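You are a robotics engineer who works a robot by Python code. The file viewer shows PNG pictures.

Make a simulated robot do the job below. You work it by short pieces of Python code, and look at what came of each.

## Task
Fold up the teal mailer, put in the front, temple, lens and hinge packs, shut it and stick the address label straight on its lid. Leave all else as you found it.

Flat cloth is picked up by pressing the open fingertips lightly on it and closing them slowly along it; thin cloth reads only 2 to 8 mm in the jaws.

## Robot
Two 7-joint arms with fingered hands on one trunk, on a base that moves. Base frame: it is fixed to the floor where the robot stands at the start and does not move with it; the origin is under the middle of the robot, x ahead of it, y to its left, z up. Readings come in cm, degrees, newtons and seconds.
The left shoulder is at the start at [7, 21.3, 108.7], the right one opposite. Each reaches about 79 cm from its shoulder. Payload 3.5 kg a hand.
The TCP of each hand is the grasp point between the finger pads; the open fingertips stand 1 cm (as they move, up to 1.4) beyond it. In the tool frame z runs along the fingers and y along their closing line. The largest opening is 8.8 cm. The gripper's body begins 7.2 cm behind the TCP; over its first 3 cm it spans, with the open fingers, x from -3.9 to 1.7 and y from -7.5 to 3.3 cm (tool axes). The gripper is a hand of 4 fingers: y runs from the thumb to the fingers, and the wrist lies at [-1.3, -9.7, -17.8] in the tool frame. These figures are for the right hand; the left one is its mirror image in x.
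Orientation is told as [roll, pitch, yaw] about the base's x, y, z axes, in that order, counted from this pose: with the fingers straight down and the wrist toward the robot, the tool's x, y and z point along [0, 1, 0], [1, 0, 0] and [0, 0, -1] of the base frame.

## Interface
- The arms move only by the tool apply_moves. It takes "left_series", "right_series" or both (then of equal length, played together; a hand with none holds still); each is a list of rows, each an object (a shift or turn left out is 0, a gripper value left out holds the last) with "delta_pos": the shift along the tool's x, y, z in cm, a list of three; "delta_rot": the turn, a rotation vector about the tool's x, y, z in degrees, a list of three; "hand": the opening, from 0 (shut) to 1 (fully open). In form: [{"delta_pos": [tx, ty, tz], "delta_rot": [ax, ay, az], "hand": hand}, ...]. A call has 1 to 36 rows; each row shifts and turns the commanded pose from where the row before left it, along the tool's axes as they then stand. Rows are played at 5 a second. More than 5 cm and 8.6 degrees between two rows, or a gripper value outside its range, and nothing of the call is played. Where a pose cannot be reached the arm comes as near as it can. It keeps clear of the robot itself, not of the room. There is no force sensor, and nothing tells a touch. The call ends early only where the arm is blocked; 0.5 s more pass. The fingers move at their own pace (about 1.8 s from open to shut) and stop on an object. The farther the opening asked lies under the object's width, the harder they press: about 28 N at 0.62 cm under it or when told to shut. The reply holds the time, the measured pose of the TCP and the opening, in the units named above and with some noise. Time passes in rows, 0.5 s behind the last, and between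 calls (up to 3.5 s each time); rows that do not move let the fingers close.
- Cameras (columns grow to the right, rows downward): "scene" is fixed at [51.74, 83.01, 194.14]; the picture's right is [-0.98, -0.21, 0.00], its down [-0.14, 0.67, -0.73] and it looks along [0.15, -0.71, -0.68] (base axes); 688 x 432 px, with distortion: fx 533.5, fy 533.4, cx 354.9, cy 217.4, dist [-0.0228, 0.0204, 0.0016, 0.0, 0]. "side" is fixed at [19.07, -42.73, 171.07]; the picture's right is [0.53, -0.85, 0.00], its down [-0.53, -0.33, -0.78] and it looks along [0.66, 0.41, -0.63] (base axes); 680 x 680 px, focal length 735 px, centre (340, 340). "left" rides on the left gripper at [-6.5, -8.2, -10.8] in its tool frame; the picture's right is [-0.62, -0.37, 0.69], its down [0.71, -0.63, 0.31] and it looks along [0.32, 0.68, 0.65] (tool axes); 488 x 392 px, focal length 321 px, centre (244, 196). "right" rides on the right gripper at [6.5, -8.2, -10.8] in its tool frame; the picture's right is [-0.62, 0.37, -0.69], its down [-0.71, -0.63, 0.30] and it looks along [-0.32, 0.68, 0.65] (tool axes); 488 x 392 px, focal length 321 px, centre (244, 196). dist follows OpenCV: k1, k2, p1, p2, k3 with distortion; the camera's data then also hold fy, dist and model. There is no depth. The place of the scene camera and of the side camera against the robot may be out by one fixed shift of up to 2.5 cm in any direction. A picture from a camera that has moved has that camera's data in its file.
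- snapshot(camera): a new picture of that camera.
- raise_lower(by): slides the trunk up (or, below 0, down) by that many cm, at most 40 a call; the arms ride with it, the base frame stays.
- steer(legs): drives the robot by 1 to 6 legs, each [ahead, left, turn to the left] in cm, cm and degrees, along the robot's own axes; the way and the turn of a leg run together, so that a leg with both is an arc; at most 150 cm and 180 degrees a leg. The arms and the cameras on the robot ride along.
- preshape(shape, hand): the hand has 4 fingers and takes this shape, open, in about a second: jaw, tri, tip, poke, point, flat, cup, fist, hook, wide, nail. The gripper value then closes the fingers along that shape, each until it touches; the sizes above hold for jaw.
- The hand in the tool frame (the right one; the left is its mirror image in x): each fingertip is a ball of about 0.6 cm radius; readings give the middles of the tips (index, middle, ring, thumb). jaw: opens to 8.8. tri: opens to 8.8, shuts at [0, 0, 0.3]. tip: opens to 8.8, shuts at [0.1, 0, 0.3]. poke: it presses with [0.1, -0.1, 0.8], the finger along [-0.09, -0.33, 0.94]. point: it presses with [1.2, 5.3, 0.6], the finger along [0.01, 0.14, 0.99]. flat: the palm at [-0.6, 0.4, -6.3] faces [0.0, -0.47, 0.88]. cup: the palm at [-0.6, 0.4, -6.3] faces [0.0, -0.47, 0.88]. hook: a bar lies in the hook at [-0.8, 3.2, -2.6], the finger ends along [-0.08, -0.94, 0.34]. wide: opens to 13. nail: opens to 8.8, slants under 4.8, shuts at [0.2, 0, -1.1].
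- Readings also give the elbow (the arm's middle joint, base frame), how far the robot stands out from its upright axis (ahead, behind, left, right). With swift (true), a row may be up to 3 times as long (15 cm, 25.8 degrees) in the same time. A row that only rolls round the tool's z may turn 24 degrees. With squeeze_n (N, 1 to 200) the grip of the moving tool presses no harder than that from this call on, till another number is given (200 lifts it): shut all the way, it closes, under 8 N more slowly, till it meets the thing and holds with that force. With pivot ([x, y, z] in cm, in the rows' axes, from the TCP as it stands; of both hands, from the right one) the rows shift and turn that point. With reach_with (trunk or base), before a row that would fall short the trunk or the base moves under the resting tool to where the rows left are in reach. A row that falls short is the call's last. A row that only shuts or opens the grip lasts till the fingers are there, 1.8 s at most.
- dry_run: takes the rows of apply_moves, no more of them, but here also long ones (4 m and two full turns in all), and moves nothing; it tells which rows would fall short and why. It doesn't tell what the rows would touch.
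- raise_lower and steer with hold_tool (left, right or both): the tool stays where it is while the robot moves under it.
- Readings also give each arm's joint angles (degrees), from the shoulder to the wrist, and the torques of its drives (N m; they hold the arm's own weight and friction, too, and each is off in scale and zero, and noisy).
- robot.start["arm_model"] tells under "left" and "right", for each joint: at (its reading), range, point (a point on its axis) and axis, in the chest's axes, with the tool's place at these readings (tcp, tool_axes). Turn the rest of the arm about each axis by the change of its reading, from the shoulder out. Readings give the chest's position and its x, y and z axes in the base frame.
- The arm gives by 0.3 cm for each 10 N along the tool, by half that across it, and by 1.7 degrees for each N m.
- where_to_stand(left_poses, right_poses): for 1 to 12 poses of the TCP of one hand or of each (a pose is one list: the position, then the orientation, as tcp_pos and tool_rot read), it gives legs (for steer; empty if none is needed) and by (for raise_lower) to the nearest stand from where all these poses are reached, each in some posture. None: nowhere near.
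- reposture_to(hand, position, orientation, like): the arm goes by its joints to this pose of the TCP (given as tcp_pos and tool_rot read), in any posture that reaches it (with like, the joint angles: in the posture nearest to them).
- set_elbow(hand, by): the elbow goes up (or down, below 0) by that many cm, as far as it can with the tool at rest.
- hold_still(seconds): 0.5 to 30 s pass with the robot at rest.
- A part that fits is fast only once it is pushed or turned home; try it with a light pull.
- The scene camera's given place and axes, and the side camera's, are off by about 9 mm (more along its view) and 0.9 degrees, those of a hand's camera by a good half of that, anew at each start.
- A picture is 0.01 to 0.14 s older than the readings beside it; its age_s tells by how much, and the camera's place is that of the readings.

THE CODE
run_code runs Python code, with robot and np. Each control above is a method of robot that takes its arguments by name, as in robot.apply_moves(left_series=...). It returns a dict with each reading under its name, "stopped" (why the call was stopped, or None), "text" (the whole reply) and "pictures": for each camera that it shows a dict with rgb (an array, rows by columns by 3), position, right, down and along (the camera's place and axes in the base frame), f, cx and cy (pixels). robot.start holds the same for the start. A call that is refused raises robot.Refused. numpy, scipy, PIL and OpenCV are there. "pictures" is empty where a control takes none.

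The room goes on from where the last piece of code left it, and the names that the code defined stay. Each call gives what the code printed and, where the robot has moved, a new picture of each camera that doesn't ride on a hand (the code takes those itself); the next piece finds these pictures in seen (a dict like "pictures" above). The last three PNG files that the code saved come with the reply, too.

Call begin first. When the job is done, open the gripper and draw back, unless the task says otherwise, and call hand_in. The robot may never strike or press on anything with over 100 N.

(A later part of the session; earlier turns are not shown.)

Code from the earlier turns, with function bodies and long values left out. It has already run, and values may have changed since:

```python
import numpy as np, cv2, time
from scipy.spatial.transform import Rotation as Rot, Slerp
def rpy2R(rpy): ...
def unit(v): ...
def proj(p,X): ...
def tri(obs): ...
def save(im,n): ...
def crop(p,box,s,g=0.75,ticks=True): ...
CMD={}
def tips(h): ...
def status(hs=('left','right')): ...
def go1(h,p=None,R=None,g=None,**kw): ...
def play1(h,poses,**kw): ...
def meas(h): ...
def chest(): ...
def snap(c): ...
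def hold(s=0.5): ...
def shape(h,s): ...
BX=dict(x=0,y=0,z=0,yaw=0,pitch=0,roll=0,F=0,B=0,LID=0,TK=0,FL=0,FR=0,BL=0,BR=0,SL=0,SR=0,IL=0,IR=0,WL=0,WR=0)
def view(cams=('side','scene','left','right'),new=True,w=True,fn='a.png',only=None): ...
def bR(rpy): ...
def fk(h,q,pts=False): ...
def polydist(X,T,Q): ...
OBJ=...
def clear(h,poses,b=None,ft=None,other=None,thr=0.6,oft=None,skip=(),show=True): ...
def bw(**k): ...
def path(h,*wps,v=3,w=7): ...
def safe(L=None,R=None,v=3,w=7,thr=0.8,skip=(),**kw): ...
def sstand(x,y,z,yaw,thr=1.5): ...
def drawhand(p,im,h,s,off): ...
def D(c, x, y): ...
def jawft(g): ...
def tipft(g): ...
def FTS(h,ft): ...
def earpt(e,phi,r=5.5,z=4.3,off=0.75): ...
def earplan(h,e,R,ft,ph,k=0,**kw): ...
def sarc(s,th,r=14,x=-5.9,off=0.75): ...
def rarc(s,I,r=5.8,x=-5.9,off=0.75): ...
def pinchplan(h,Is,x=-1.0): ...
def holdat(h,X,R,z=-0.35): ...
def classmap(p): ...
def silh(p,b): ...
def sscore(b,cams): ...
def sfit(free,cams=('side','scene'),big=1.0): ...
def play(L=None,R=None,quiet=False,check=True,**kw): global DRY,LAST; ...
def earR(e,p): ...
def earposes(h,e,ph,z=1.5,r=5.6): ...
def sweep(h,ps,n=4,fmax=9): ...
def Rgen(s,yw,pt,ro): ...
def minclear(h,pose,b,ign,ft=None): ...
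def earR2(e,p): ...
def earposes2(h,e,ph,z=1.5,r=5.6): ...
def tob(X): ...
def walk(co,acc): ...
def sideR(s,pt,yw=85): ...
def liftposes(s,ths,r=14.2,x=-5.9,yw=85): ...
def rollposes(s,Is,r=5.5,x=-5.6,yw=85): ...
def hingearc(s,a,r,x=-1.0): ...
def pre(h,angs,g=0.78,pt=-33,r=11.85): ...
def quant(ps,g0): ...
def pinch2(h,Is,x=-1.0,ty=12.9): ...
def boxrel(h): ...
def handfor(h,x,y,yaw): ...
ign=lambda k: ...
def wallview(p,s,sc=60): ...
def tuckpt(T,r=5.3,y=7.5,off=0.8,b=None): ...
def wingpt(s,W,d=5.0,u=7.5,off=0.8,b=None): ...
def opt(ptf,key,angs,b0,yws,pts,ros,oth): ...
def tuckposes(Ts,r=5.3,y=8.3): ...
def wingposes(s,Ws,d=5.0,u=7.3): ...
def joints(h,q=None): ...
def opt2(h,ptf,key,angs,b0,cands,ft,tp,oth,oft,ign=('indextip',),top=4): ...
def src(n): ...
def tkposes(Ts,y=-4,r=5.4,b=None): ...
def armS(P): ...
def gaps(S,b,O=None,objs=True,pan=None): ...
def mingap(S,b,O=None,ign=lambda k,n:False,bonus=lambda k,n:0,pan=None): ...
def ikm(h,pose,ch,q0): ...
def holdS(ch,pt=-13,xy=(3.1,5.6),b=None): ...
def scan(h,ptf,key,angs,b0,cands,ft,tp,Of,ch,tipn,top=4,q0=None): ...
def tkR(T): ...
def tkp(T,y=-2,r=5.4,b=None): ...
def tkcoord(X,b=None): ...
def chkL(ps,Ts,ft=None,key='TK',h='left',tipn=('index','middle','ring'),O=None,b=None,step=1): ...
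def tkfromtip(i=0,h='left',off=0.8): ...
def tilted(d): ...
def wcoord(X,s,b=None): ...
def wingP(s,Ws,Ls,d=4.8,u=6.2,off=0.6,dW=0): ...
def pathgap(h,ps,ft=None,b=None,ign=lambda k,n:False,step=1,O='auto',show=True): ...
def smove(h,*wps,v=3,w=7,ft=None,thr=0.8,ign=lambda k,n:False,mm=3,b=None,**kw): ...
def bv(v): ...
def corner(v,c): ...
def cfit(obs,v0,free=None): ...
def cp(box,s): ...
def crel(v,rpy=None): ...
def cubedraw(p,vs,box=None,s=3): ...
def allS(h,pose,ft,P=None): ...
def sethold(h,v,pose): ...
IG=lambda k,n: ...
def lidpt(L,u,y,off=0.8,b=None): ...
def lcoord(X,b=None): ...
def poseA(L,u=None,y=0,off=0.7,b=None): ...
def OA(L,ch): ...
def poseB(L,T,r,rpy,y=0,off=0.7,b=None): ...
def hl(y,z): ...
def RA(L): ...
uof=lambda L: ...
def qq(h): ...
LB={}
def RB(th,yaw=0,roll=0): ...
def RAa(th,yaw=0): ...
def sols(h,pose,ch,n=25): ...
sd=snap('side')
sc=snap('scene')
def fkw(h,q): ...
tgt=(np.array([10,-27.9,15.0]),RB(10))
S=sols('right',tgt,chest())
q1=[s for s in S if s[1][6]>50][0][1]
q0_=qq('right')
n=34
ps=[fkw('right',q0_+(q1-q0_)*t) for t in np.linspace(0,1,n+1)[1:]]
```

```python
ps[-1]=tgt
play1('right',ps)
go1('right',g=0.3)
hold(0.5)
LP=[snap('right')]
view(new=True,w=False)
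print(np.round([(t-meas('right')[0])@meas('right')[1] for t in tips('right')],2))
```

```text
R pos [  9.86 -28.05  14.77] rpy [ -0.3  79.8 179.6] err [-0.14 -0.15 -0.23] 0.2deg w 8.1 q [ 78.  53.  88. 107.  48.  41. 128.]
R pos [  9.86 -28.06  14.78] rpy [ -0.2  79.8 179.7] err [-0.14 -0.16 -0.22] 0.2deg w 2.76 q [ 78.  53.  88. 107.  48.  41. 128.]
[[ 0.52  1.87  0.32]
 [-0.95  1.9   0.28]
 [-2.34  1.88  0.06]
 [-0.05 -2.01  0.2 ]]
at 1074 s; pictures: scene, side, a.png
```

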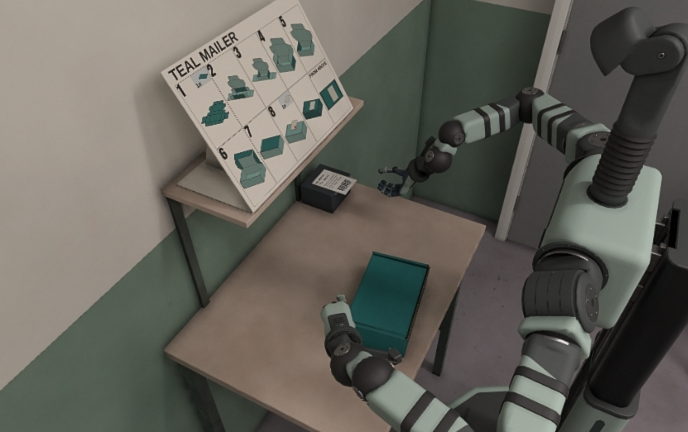

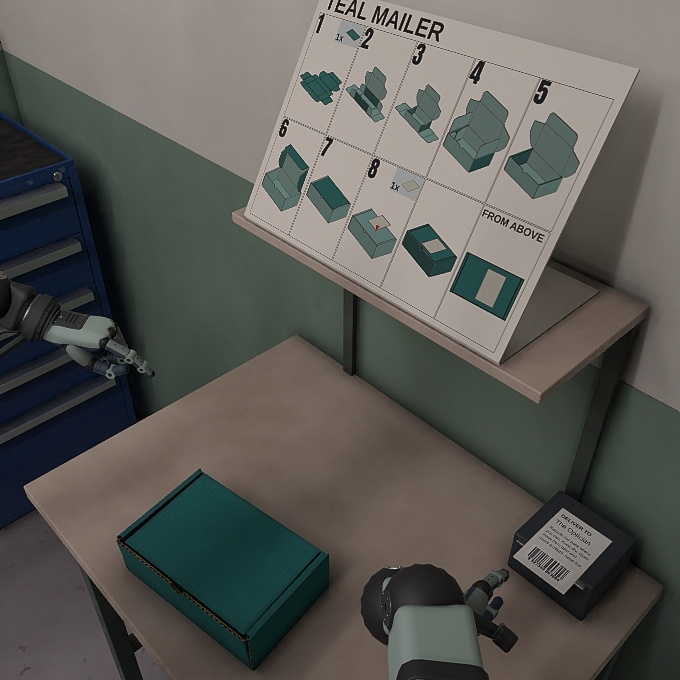

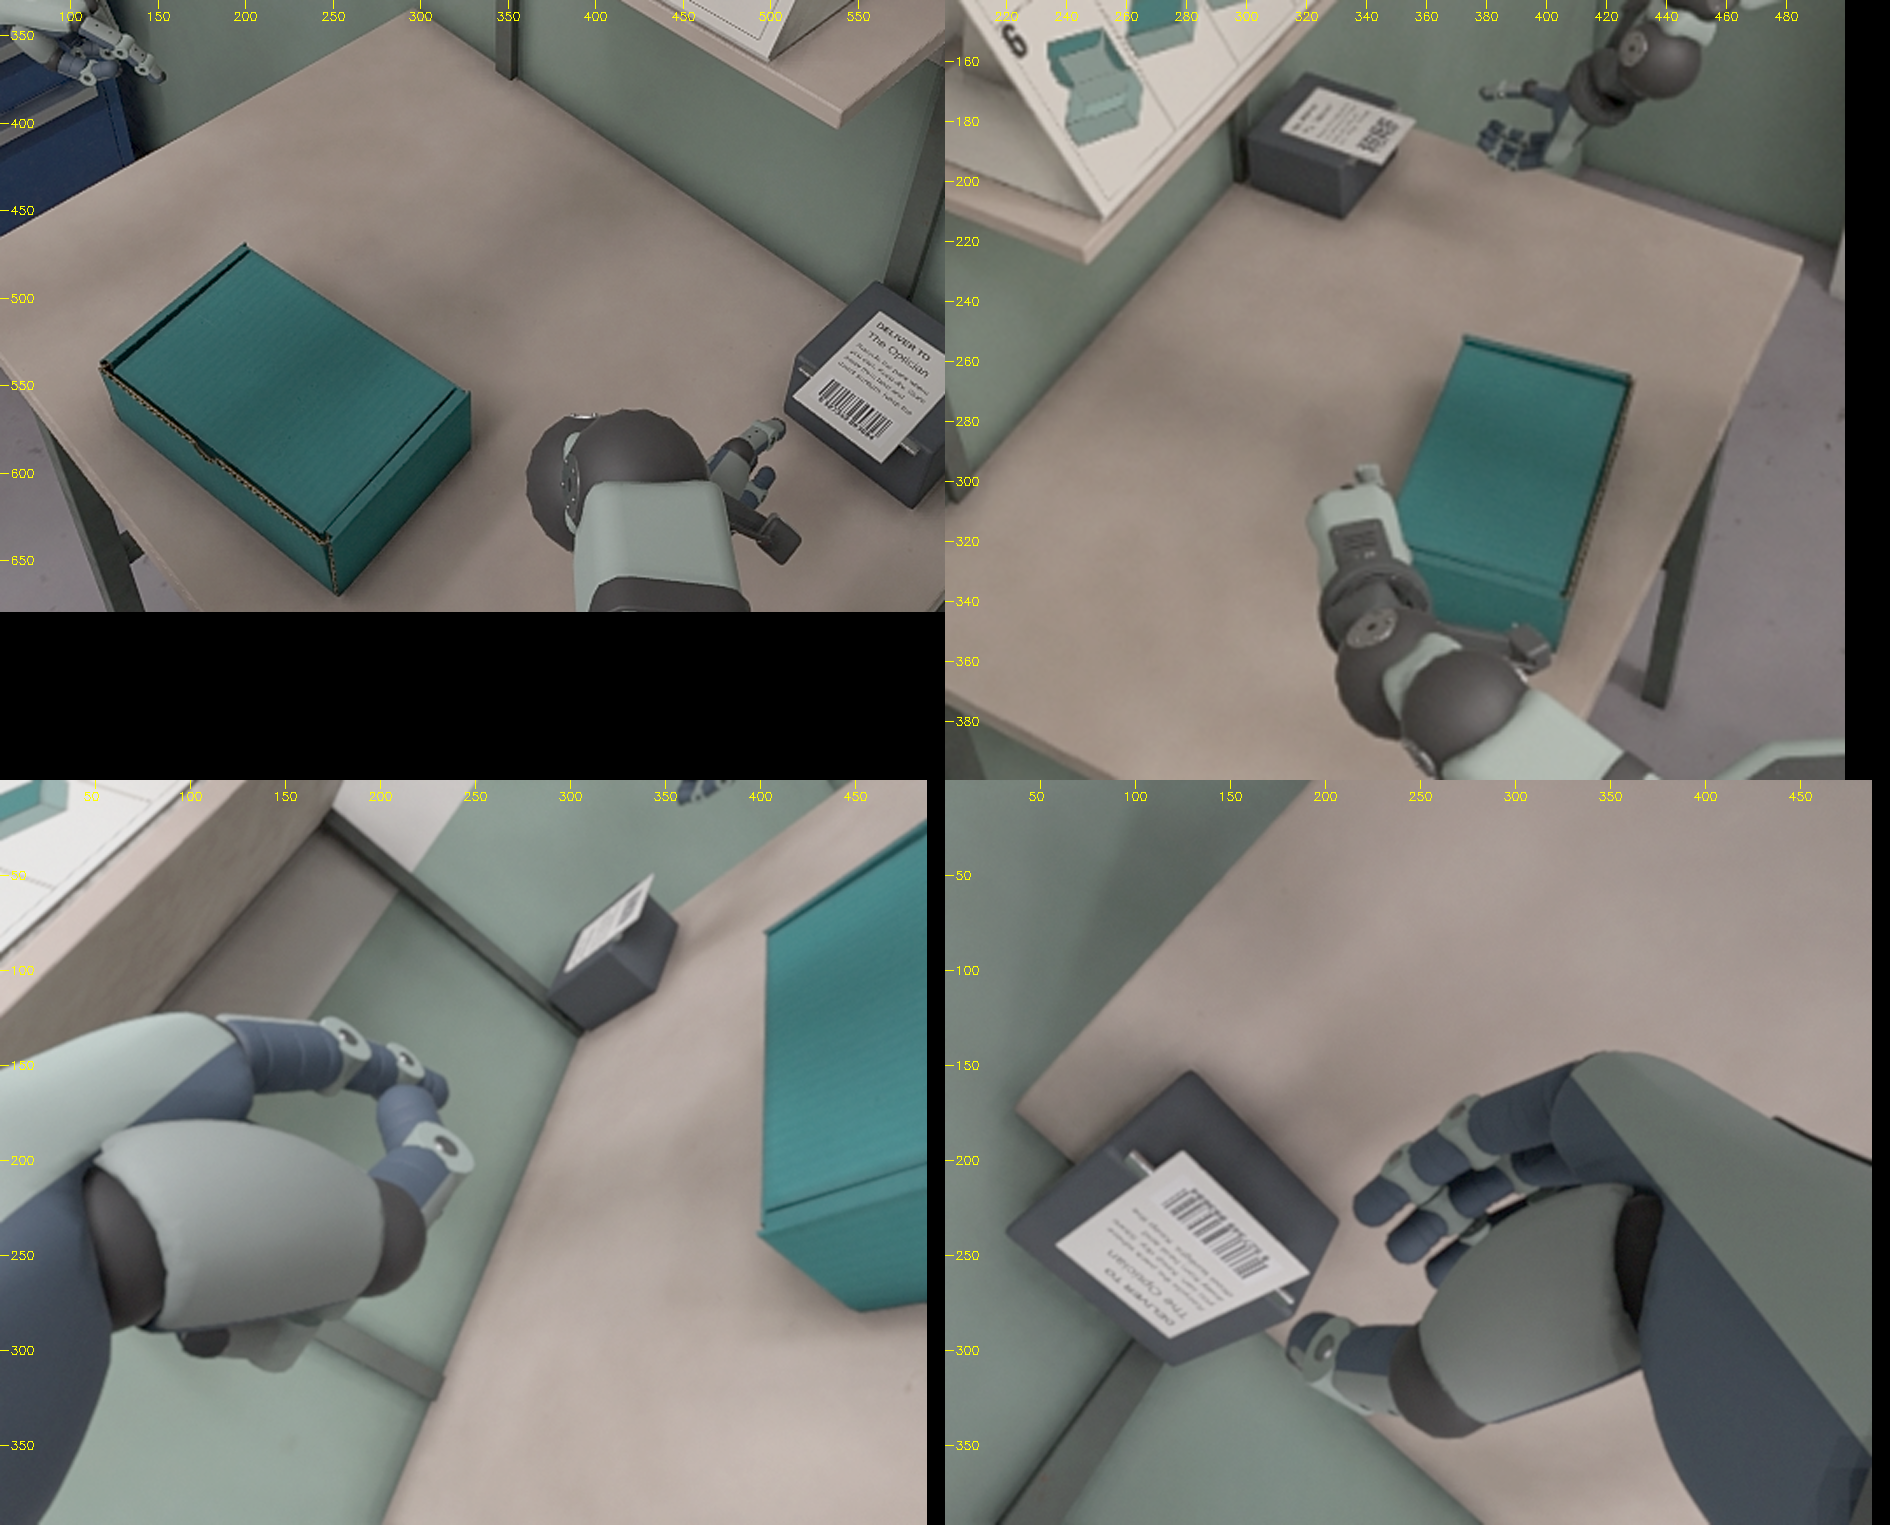

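```python
import cv2
from scipy.ndimage import map_coordinates, gaussian_filter
def edgefit(p,a,b,inside,w=5,t0=0.1,t1=0.9,n=30):
    im=gaussian_filter(p['rgb'].astype(float).min(2),0.6); a=np.array(a,float); b=np.array(b,float); d=unit(b-a); nn=np.array([-d[1],d[0]])
    if nn@(np.array(inside)-a)<0: nn=-nn
    s=np.arange(-w,w+0.01,0.1); P=[]
    for t in np.linspace(t0,t1,n):
        c=a+(b-a)*t; xy=c[None]+s[:,None]*nn; v=map_coordinates(im,[xy[:,1],xy[:,0]],order=1); g=np.gradient(gaussian_filter(v,4)); k=np.argmax(g)
        if g[k]>0.5 and 2<k<len(s)-3: P.append(xy[k])
    P=np.array(P); keep=np.ones(len(P),bool)
    for it in range(6):
        m=P[keep].mean(0); u=np.linalg.svd(P[keep]-m)[2][0]; e=(P-m)@np.array([-u[1],u[0]]); keep=np.abs(e)<max(0.25,2*np.median(np.abs(e)))
    return m,u,np.std(e[keep]),keep.sum()
def quadfit(p,C,w=5):
    uv=np.array([np.ravel(proj(p,np.array(c)))[:2] for c in C])
    for ww in (w,2.5):
        E=[edgefit(p,uv[i],uv[(i+1)%4],uv.mean(0),ww) for i in range(4)]; out=[]
        for i in range(4):
            (m1,u1,*_),(m2,u2,*_)=E[i-1],E[i]; t=np.linalg.solve(np.c_[u1,-u2],m2-m1); out.append(m1+t[0]*u1)
        uv=np.array(out)
    return uv,[(round(e[2],2),int(e[3])) for e in E]
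LC=np.array([LB[k][0] for k in('FL','FR','BR','BL')])
for tp,Rq in [((15,-25,13.5),RB(8)),((15,-33,12.5),RB(5,10)),((14,-27.9,8.5),RB(0))]:
    smove('right',(np.array(tp,float),Rq),ft=jawft(0.3),thr=1.5)
    hold(0.5); LP.append(snap('right'))
UV=[]
for p in LP:
    uv,e=quadfit(p,LC,7); UV.append(uv); print(np.round(uv-np.array([np.ravel(proj(p,c))[:2] for c in LC]),1).tolist(),e)
ims=[]
for p,uv in zip(LP,UV):
    im=cv2.resize(p['rgb'],None,fx=2,fy=2,interpolation=cv2.INTER_CUBIC).copy()
    for q in uv: cv2.circle(im,tuple(int(round(x)) for x in (q+0.5)*2-0.5),3,(255,0,0),1)
    ims.append(im)
save(np.vstack([np.hstack(ims[:2]),np.hstack(ims[2:4])]),'b.png')
for i in range(4): print(tri([(p,uv[i]) for p,uv in zip(LP,UV)]))
```

```text
right gap (7.78, ('bar', 'middletip'), 1) of 2 margin 42
R pos [ 15.09 -25.19  13.43] rpy [   0.9   81.9 -179.3] err [ 0.09 -0.19 -0.07] 0.2deg w 2.76 q [ 78.  43.  87.  94.  42.  41. 123.]
right gap (7.23, ('bar', 'indextip'), 2) of 3 margin 50
R pos [ 14.89 -33.11  12.53] rpy [   1.2   84.7 -168.9] err [-0.11 -0.11  0.03] 0.3deg w 2.76 q [ 76.  58.  83.  92.  24.  23. 100.]
right gap (4.03, ('table', 'middle'), 2) of 3 margin 51
R pos [ 14.1  -28.03   8.59] rpy [  36.6   89.8 -143.5] err [ 0.1  -0.13  0.09] 0.2deg w 2.76 q [ 68.  49.  80.  94.  11.  43. 104.]
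[[1.5, -5.2], [1.9, -6.9], [1.7, -6.3], [0.2, -4.2]] [(np.float64(0.08), 30), (np.float64(0.08), 27), (np.float64(0.06), 30), (np.float64(0.07), 30)]
[[0.4, -4.6], [0.9, -6.2], [1.3, -5.5], [-0.4, -3.5]] [(np.float64(0.1), 30), (np.float64(0.09), 28), (np.float64(0.07), 30), (np.float64(0.09), 29)]
[[4.0, -3.0], [2.5, -7.7], [2.3, -7.1], [0.6, -4.8]] [(np.float64(0.09), 24), (np.float64(0.09), 28), (np.float64(0.06), 30), (np.float64(0.16), 7)]
[[5.1, -4.1], [5.5, -6.4], [4.0, -5.6], [2.0, -2.7]] [(np.float64(0.08), 26), (np.float64(0.09), 27), (np.float64(0.06), 30), (np.float64(0.05), 20)]
(array([ 19.37, -24.33,   7.4 ]), [0.1, 0.16, 0.05, 0.16])
(array([ 19.74, -31.93,   7.1 ]), [0.09, 0.11, 0.05, 0.16])
(array([ 31.33, -31.98,   7.13]), [0.09, 0.09, 0.06, 0.14])
(array([ 31.43, -24.22,   7.08]), [0.08, 0.08, 0.08, 0.18])
at 1079 s; pictures: scene, side, b.png
```

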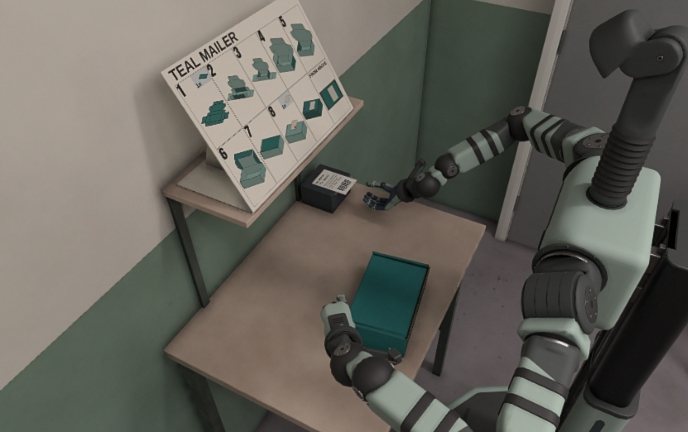

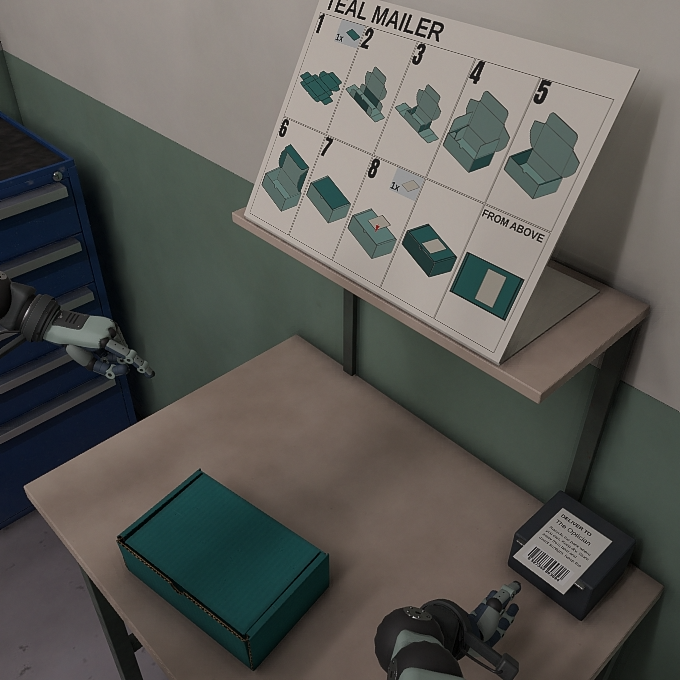

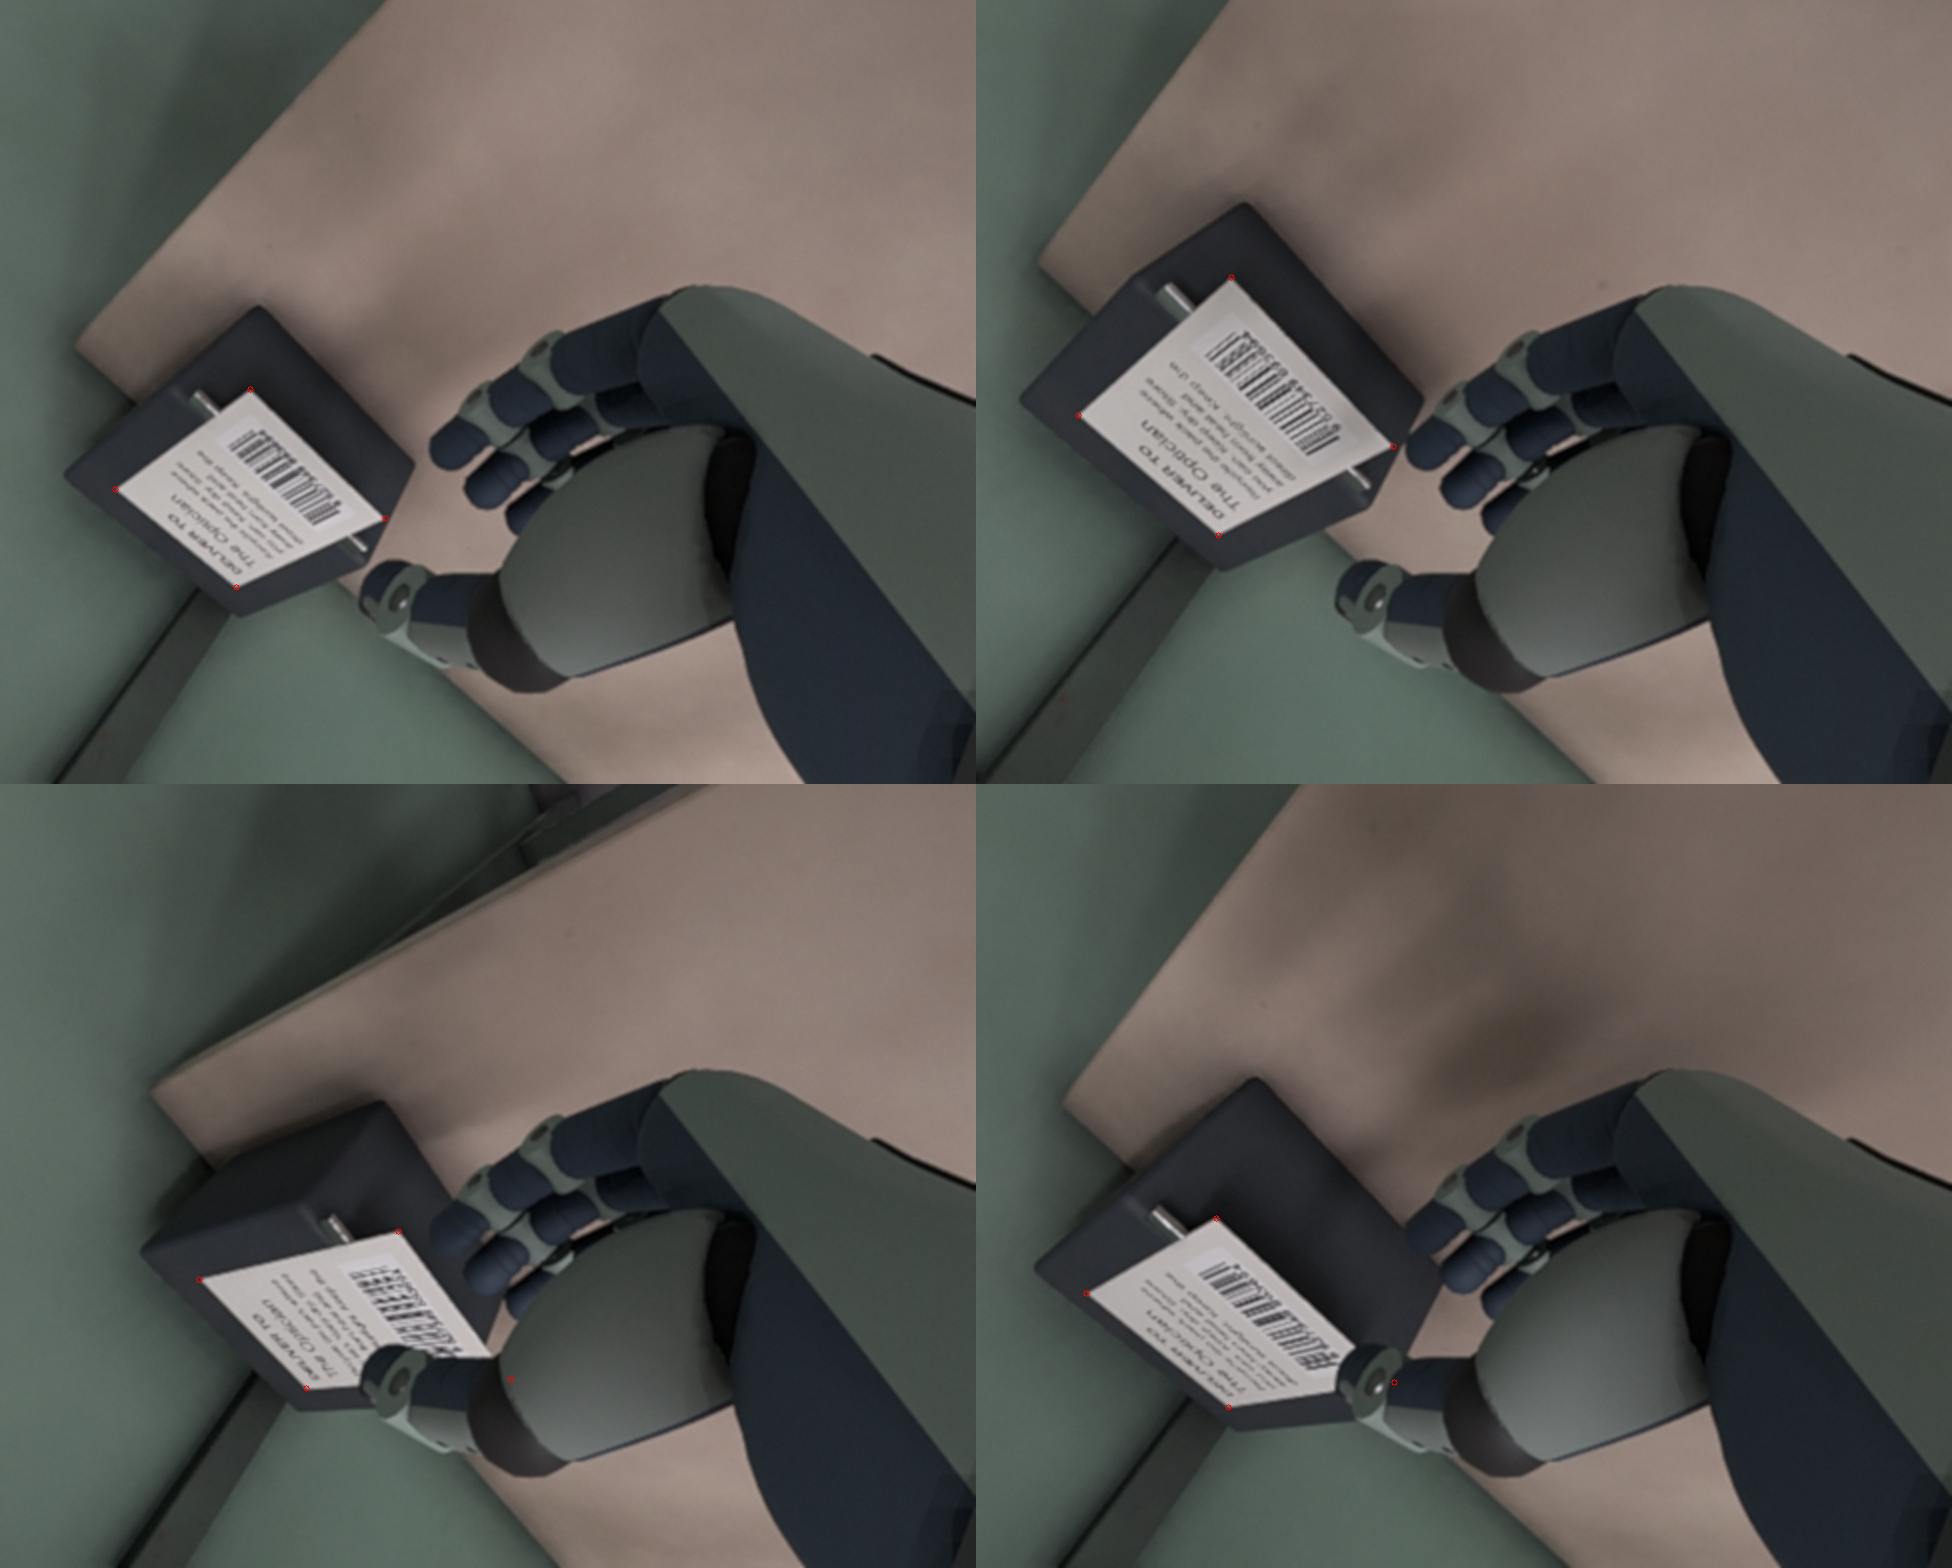

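```python
from scipy.optimize import least_squares
def rect(c,rv,a=11.6,b=7.73):
    return np.array([[-a/2,b/2,0],[-a/2,-b/2,0],[a/2,-b/2,0],[a/2,b/2,0]])@Rot.from_rotvec(rv).as_matrix().T+c
def P2(p,X): return np.array([np.ravel(proj(p,np.array(x)))[:2] for x in X])
for i,(p,uv) in enumerate(zip(LP,UV)):
    r=least_squares(lambda v:(P2(p,rect(v[:3],v[3:]))-uv).ravel(),[25.5,-28,7.2,0,0,0]); print(i,np.round(r.x[:3],2),np.round(np.degrees(r.x[3:]),1),np.round(r.fun,1))
r=least_squares(lambda v:np.concatenate([(P2(p,rect(v[:3],v[3:6],v[6],v[7]))-uv).ravel()*(1 if i<2 else np.repeat([0.1,1,1,1],2)) for i,(p,uv) in enumerate(zip(LP,UV))]),[25.5,-28,7.2,0,0,0,11.6,7.7]); print(np.round(r.x,2),np.round(np.degrees(r.x[3:6]),1))
p=snap('right')
im=cv2.resize(p['rgb'],None,fx=4,fy=4,interpolation=cv2.INTER_CUBIC).copy()
for t in tips('right'):
    q=P2(p,[t])[0]; d=(t-p['position'])@p['along']; cv2.circle(im,tuple(int(round(x)) for x in (q+0.5)*4-0.5),int(4*321*0.6/d),(255,255,0),1)
for x in (22,22.5,23,23.5):
    Q=P2(p,[[x,-34,7.0],[x,-31,7.0]]); cv2.line(im,*[tuple(int(round(v)) for v in (q+0.5)*4-0.5) for q in Q],(255,0,0),1)
save(im[500:1400,100:1300],'b.png')
```

```text
0 [ 25.42 -28.18   7.14] [-0.1 -0.  -0.3] [-0.1  0.   0.  -0.  -0.  -0.   0.1  0. ]
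1 [ 25.56 -28.14   7.2 ] [-0.2 -0.  -0.2] [-0.1  0.   0.  -0.  -0.   0.   0.1 -0. ]
2 [ 24.99 -28.41   7.47] [-0.1  1.1 -0.1] [-0.5 -0.3  0.3  0.4 -0.6 -0.7  0.9  0.8]
3 [ 25.29 -27.98   7.24] [-0.2  0.  -0.3] [-0.1  0.   0.1 -0.  -0.1  0.   0.2 -0. ]
[ 25.59 -28.08   7.09  -0.    -0.01  -0.01  11.54   7.73] [-0.2 -0.4 -0.3]
at 1079 s; pictures: b.png
```

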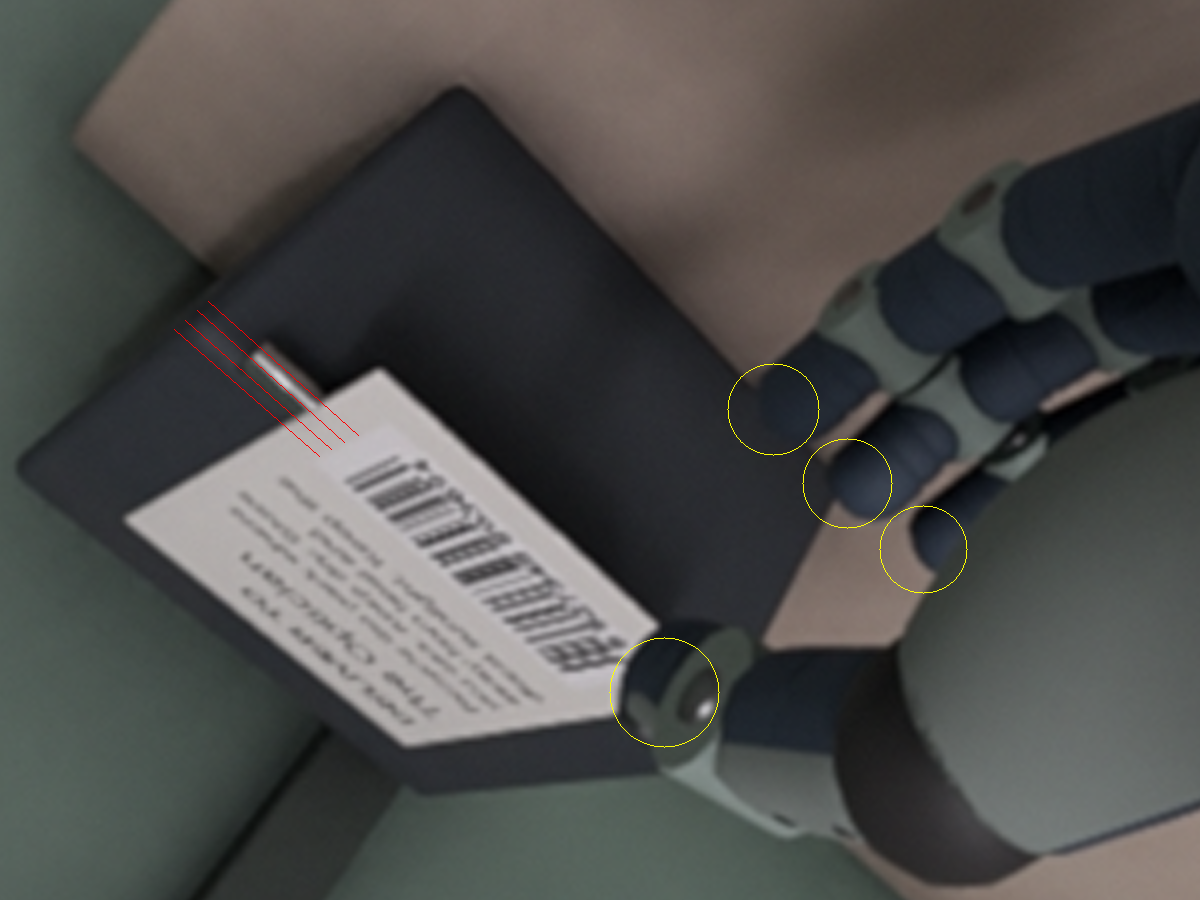

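```python
OBJ['bar']=([22.2,-33,6.4],[23.2,-22.8,7.1]); OBJ['disp']=([23.0,-34,-0.3],[34,-22.2,7.05])
Rg=RB(0,-0.3)
smove('right',(np.array([17.0,-28.0,7.1]),Rg),ft=jawft(0.3),thr=1.0,v=1.5)
print(np.round(meas('right')[0],2))
e=meas('right')[0]-CMD['right'][0]
smove('right',(np.array([20.7,-28.08,7.15])-e*[0.5,1,1],Rg),ft=jawft(0.3),thr=0.4,v=0.8)
hold(0.5)
p=snap('right'); uv,e_=quadfit(p,rect(np.array([25.5,-28.08,7.15]),[0,0,0]),6)
print(e_, np.round(tips('right'),2))
save(crop(p,(0,100,400,392),4),'b.png')
save(crop(snap('scene'),(295,145,415,225),12),'c.png')
```

```text
right gap (2.63, ('table', 'middle'), 2) of 3 margin 54
R pos [ 16.97 -28.26   6.77] rpy [  22.1   89.9 -157.8] err [-0.03 -0.26 -0.33] 0.4deg w 2.76 q [ 68.  43.  80.  83.   9.  38. 103.]
[ 16.97 -28.26   6.77]
right gap (0.84, ('bar', 'middletip'), 4) of 5 margin 60
code67:28: UserWarning: Gimbal lock detected. Setting third angle to zero since it is not possible to uniquely determine all angles.
  if not quiet: status([h for h,s in(('left',L),('right',R)) if s])
R pos [ 20.65 -27.99   7.32] rpy [179.9  90.    0. ] err [-0.06 -0.17 -0.16] 0.4deg w 2.76 q [ 69.  38.  81.  73.  12.  33. 104.]
[(np.float64(0.12), 25), (np.float64(0.11), 27), (np.float64(0.06), 30), (np.float64(0.08), 8)] [[ 20.93 -28.52   5.44]
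 [ 20.89 -27.05   5.41]
 [ 20.67 -25.66   5.43]
 [ 20.81 -27.95   9.32]]
at 1082 s; pictures: scene, side, b.png, c.png
```

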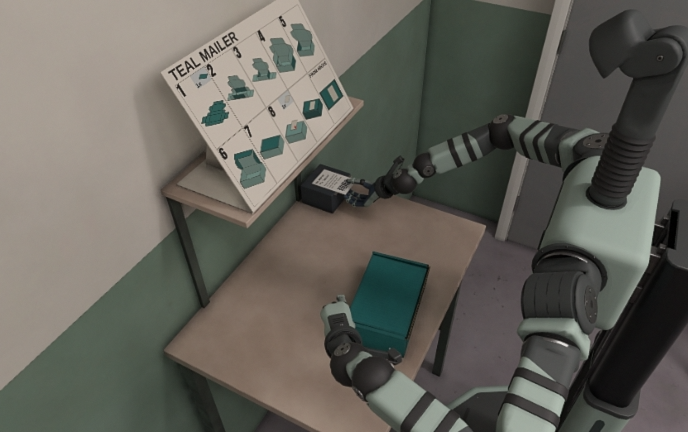

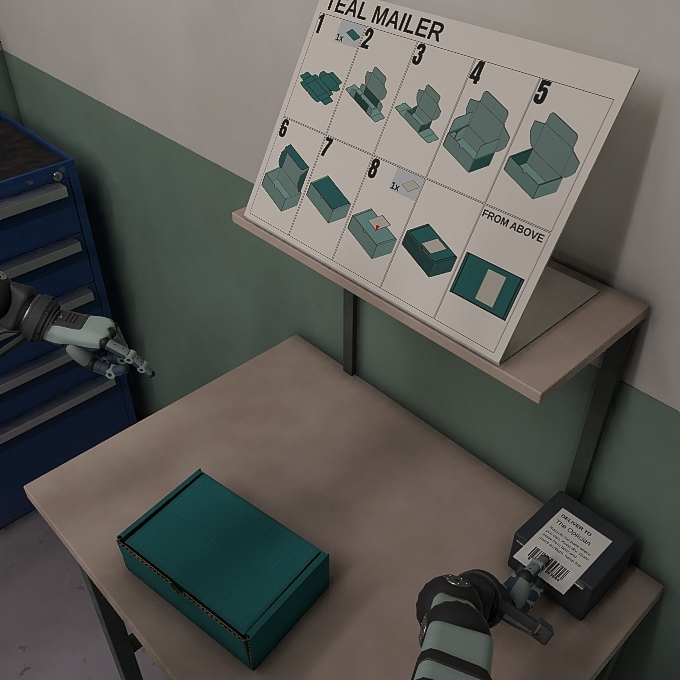

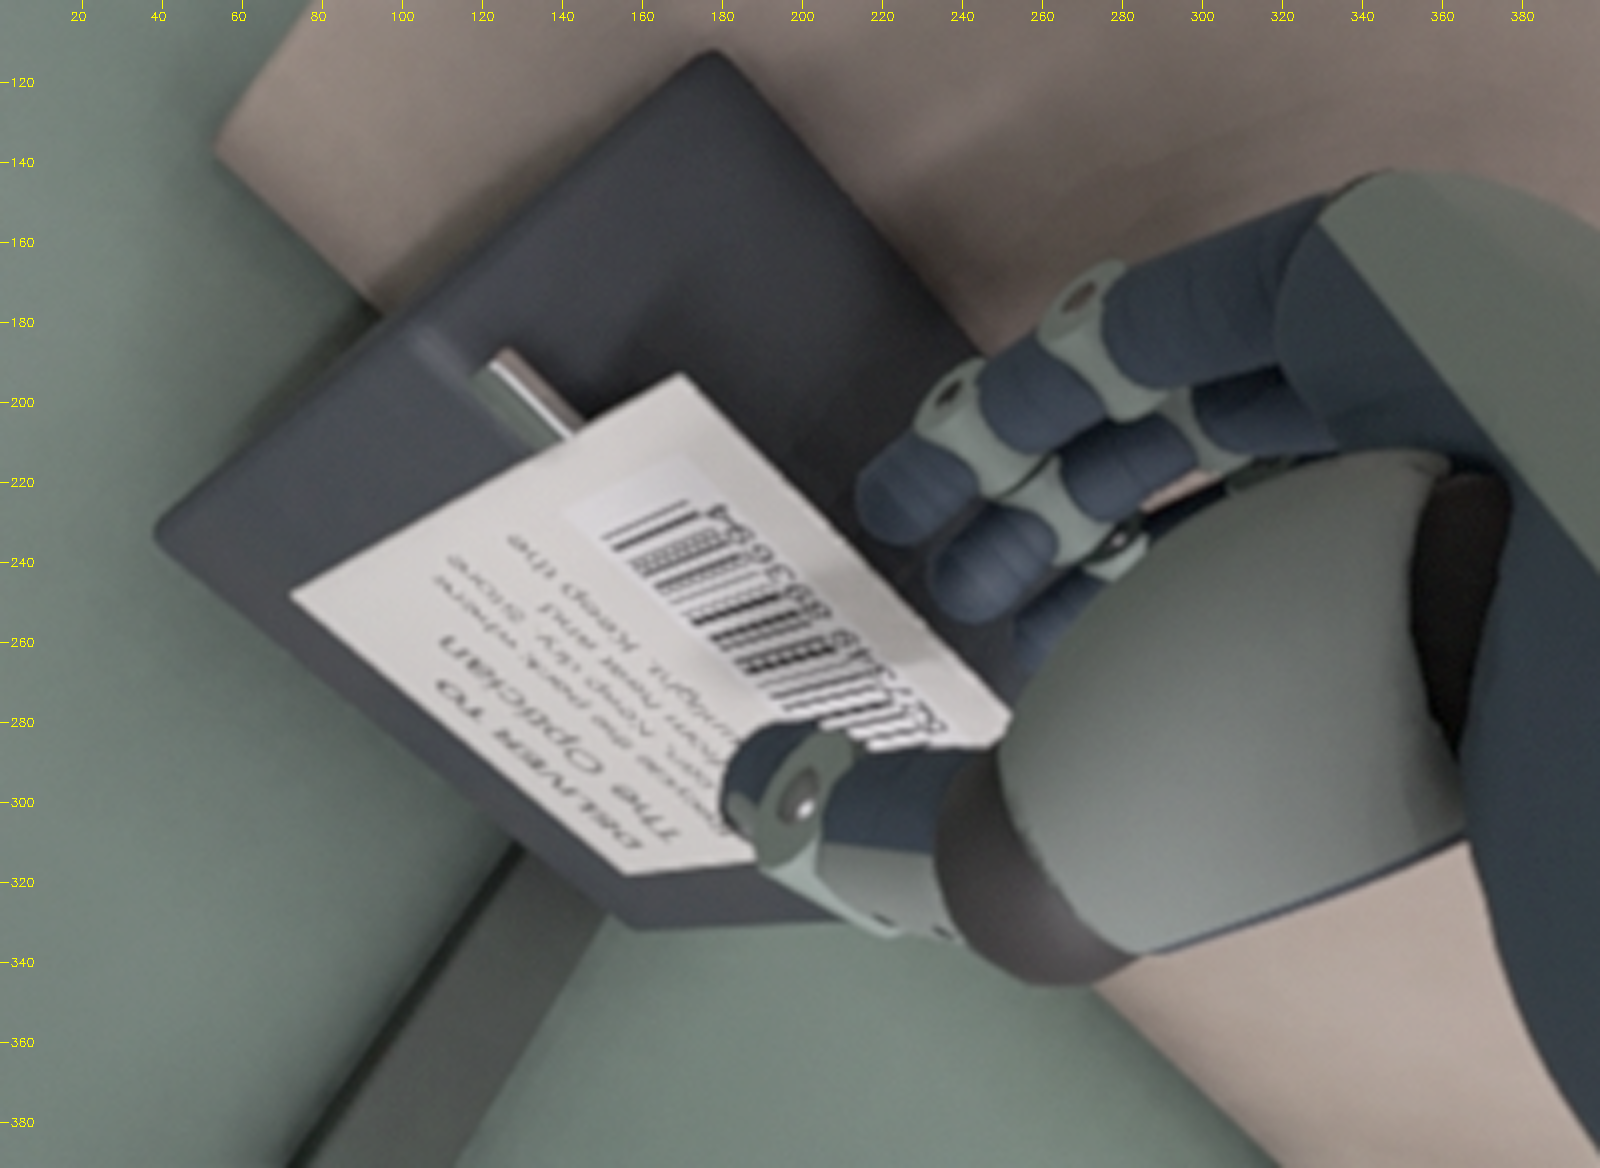

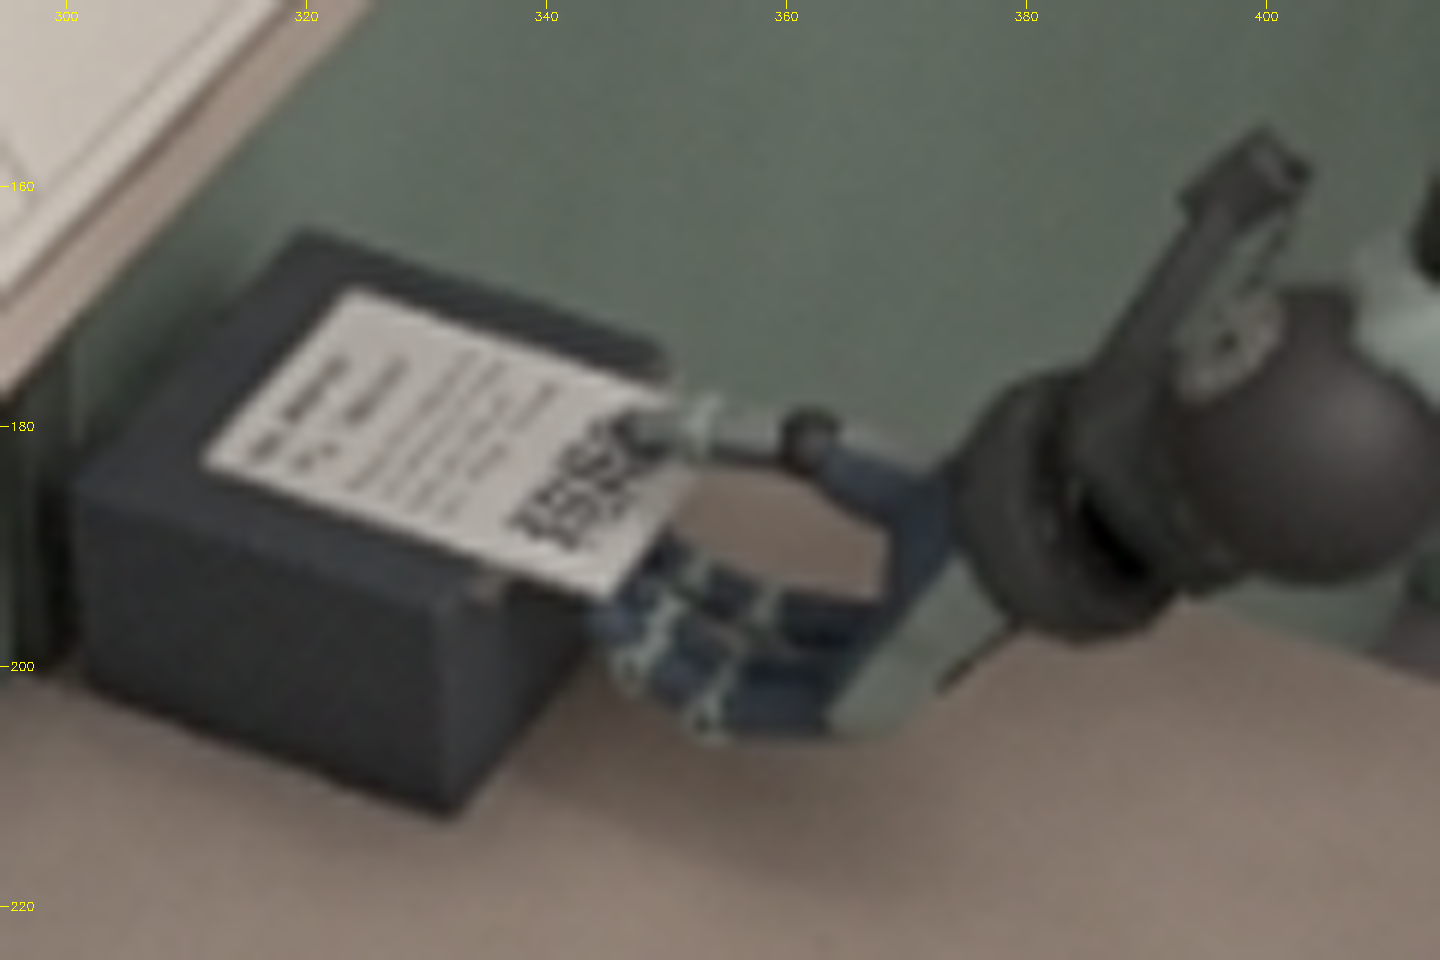

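```python
import warnings; warnings.filterwarnings('ignore')
def edgepts(p,a,b,inside,w=4,t0=0.05,t1=0.95,n=40,gmin=1.0):
    im=gaussian_filter(p['rgb'].astype(float).min(2),0.6); a=np.array(a,float); b=np.array(b,float); d=unit(b-a); nn=np.array([-d[1],d[0]])
    if nn@(np.array(inside)-a)<0: nn=-nn
    s=np.arange(-w,w+0.01,0.1); P=[]; H,W=im.shape
    for t in np.linspace(t0,t1,n):
        c=a+(b-a)*t
        if not(w+1<c[0]<W-w-2 and w+1<c[1]<H-w-2): continue
        xy=c[None]+s[:,None]*nn; v=map_coordinates(im,[xy[:,1],xy[:,0]],order=1); g=np.gradient(gaussian_filter(v,4)); k=np.argmax(g)
        if g[k]>gmin and 2<k<len(s)-3: P.append(xy[k])
    return np.array(P).reshape(-1,2)
LA,LBW=11.6,7.73
def labfit(pics,v0,ws=(6,3,2),verbose=True):
    v=np.array(v0,float)
    for w in ws:
        E=[]
        for p in pics:
            uv=P2(p,rect(v[:3],v[3:],LA,LBW)); E.append([edgepts(p,uv[i],uv[(i+1)%4],uv.mean(0),w) for i in range(4)])
        def res(v):
            out=[]
            for p,e in zip(pics,E):
                uv=P2(p,rect(v[:3],v[3:],LA,LBW))
                for i in range(4):
                    d=unit(uv[(i+1)%4]-uv[i]); out.append((e[i]-uv[i])@np.array([-d[1],d[0]]))
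            return np.concatenate(out)
        r=least_squares(res,v,loss='cauchy',f_scale=0.3); v=r.x
    if verbose: print('label',np.round(v[:3],2),'rpy',np.round(Rot.from_rotvec(v[3:]).as_euler('xyz',degrees=True),1),'n',[[len(x) for x in e] for e in E],'med',round(float(np.median(np.abs(r.fun))),2))
    return v
def intool(v,h='right'):
    t,R=meas(h); return np.round((rect(v[:3],v[3:],LA,LBW)-t)@R,2)
v=labfit([p],[25.5,-28.08,7.15,0,0,0]); print(intool(v))
```

```text
label [ 25.44 -28.1    7.23] rpy [-0.2 -0.1 -0.2] n [[32, 40, 40, 10]] med 0.08
[[-3.78  0.1  -0.96]
 [ 3.95  0.08 -0.99]
 [ 3.98  0.06 10.61]
 [-3.75  0.09 10.64]]
at 1082 s; pictures: none, as the robot has not moved
```

```python
t,R=CMD['right'][:2]
play1('right',[(t,R,g) for g in (0.24,0.18,0.12,0.07,0.03,0.0,0.0,0.0)],squeeze_n=15)
hold(0.5)
p=snap('right'); v=labfit([p],v); print(intool(v)); print(np.round([(q-meas('right')[0])@meas('right')[1] for q in tips('right')],2))
save(crop(p,(0,100,400,392),4),'b.png')
```

```text
R pos [ 20.63 -28.01   7.35] rpy [  48.    89.9 -132.2] err [-0.09 -0.19 -0.13] 0.1deg w 0.23 q [ 69.  38.  81.  73.  12.  33. 104.]
label [ 25.57 -28.15   7.17] rpy [ 0.  -0.  -0.3] n [[20, 40, 40, 30]] med 0.09
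[[-3.75  0.18 -0.83]
 [ 3.98  0.2  -0.87]
 [ 4.03  0.16 10.73]
 [-3.7   0.14 10.77]]
[[ 0.39  0.5   0.26]
 [-0.88  0.62  0.18]
 [-2.3   0.48  0.16]
 [ 0.01 -0.3   0.07]]
at 1086 s; pictures: scene, side, b.png
```

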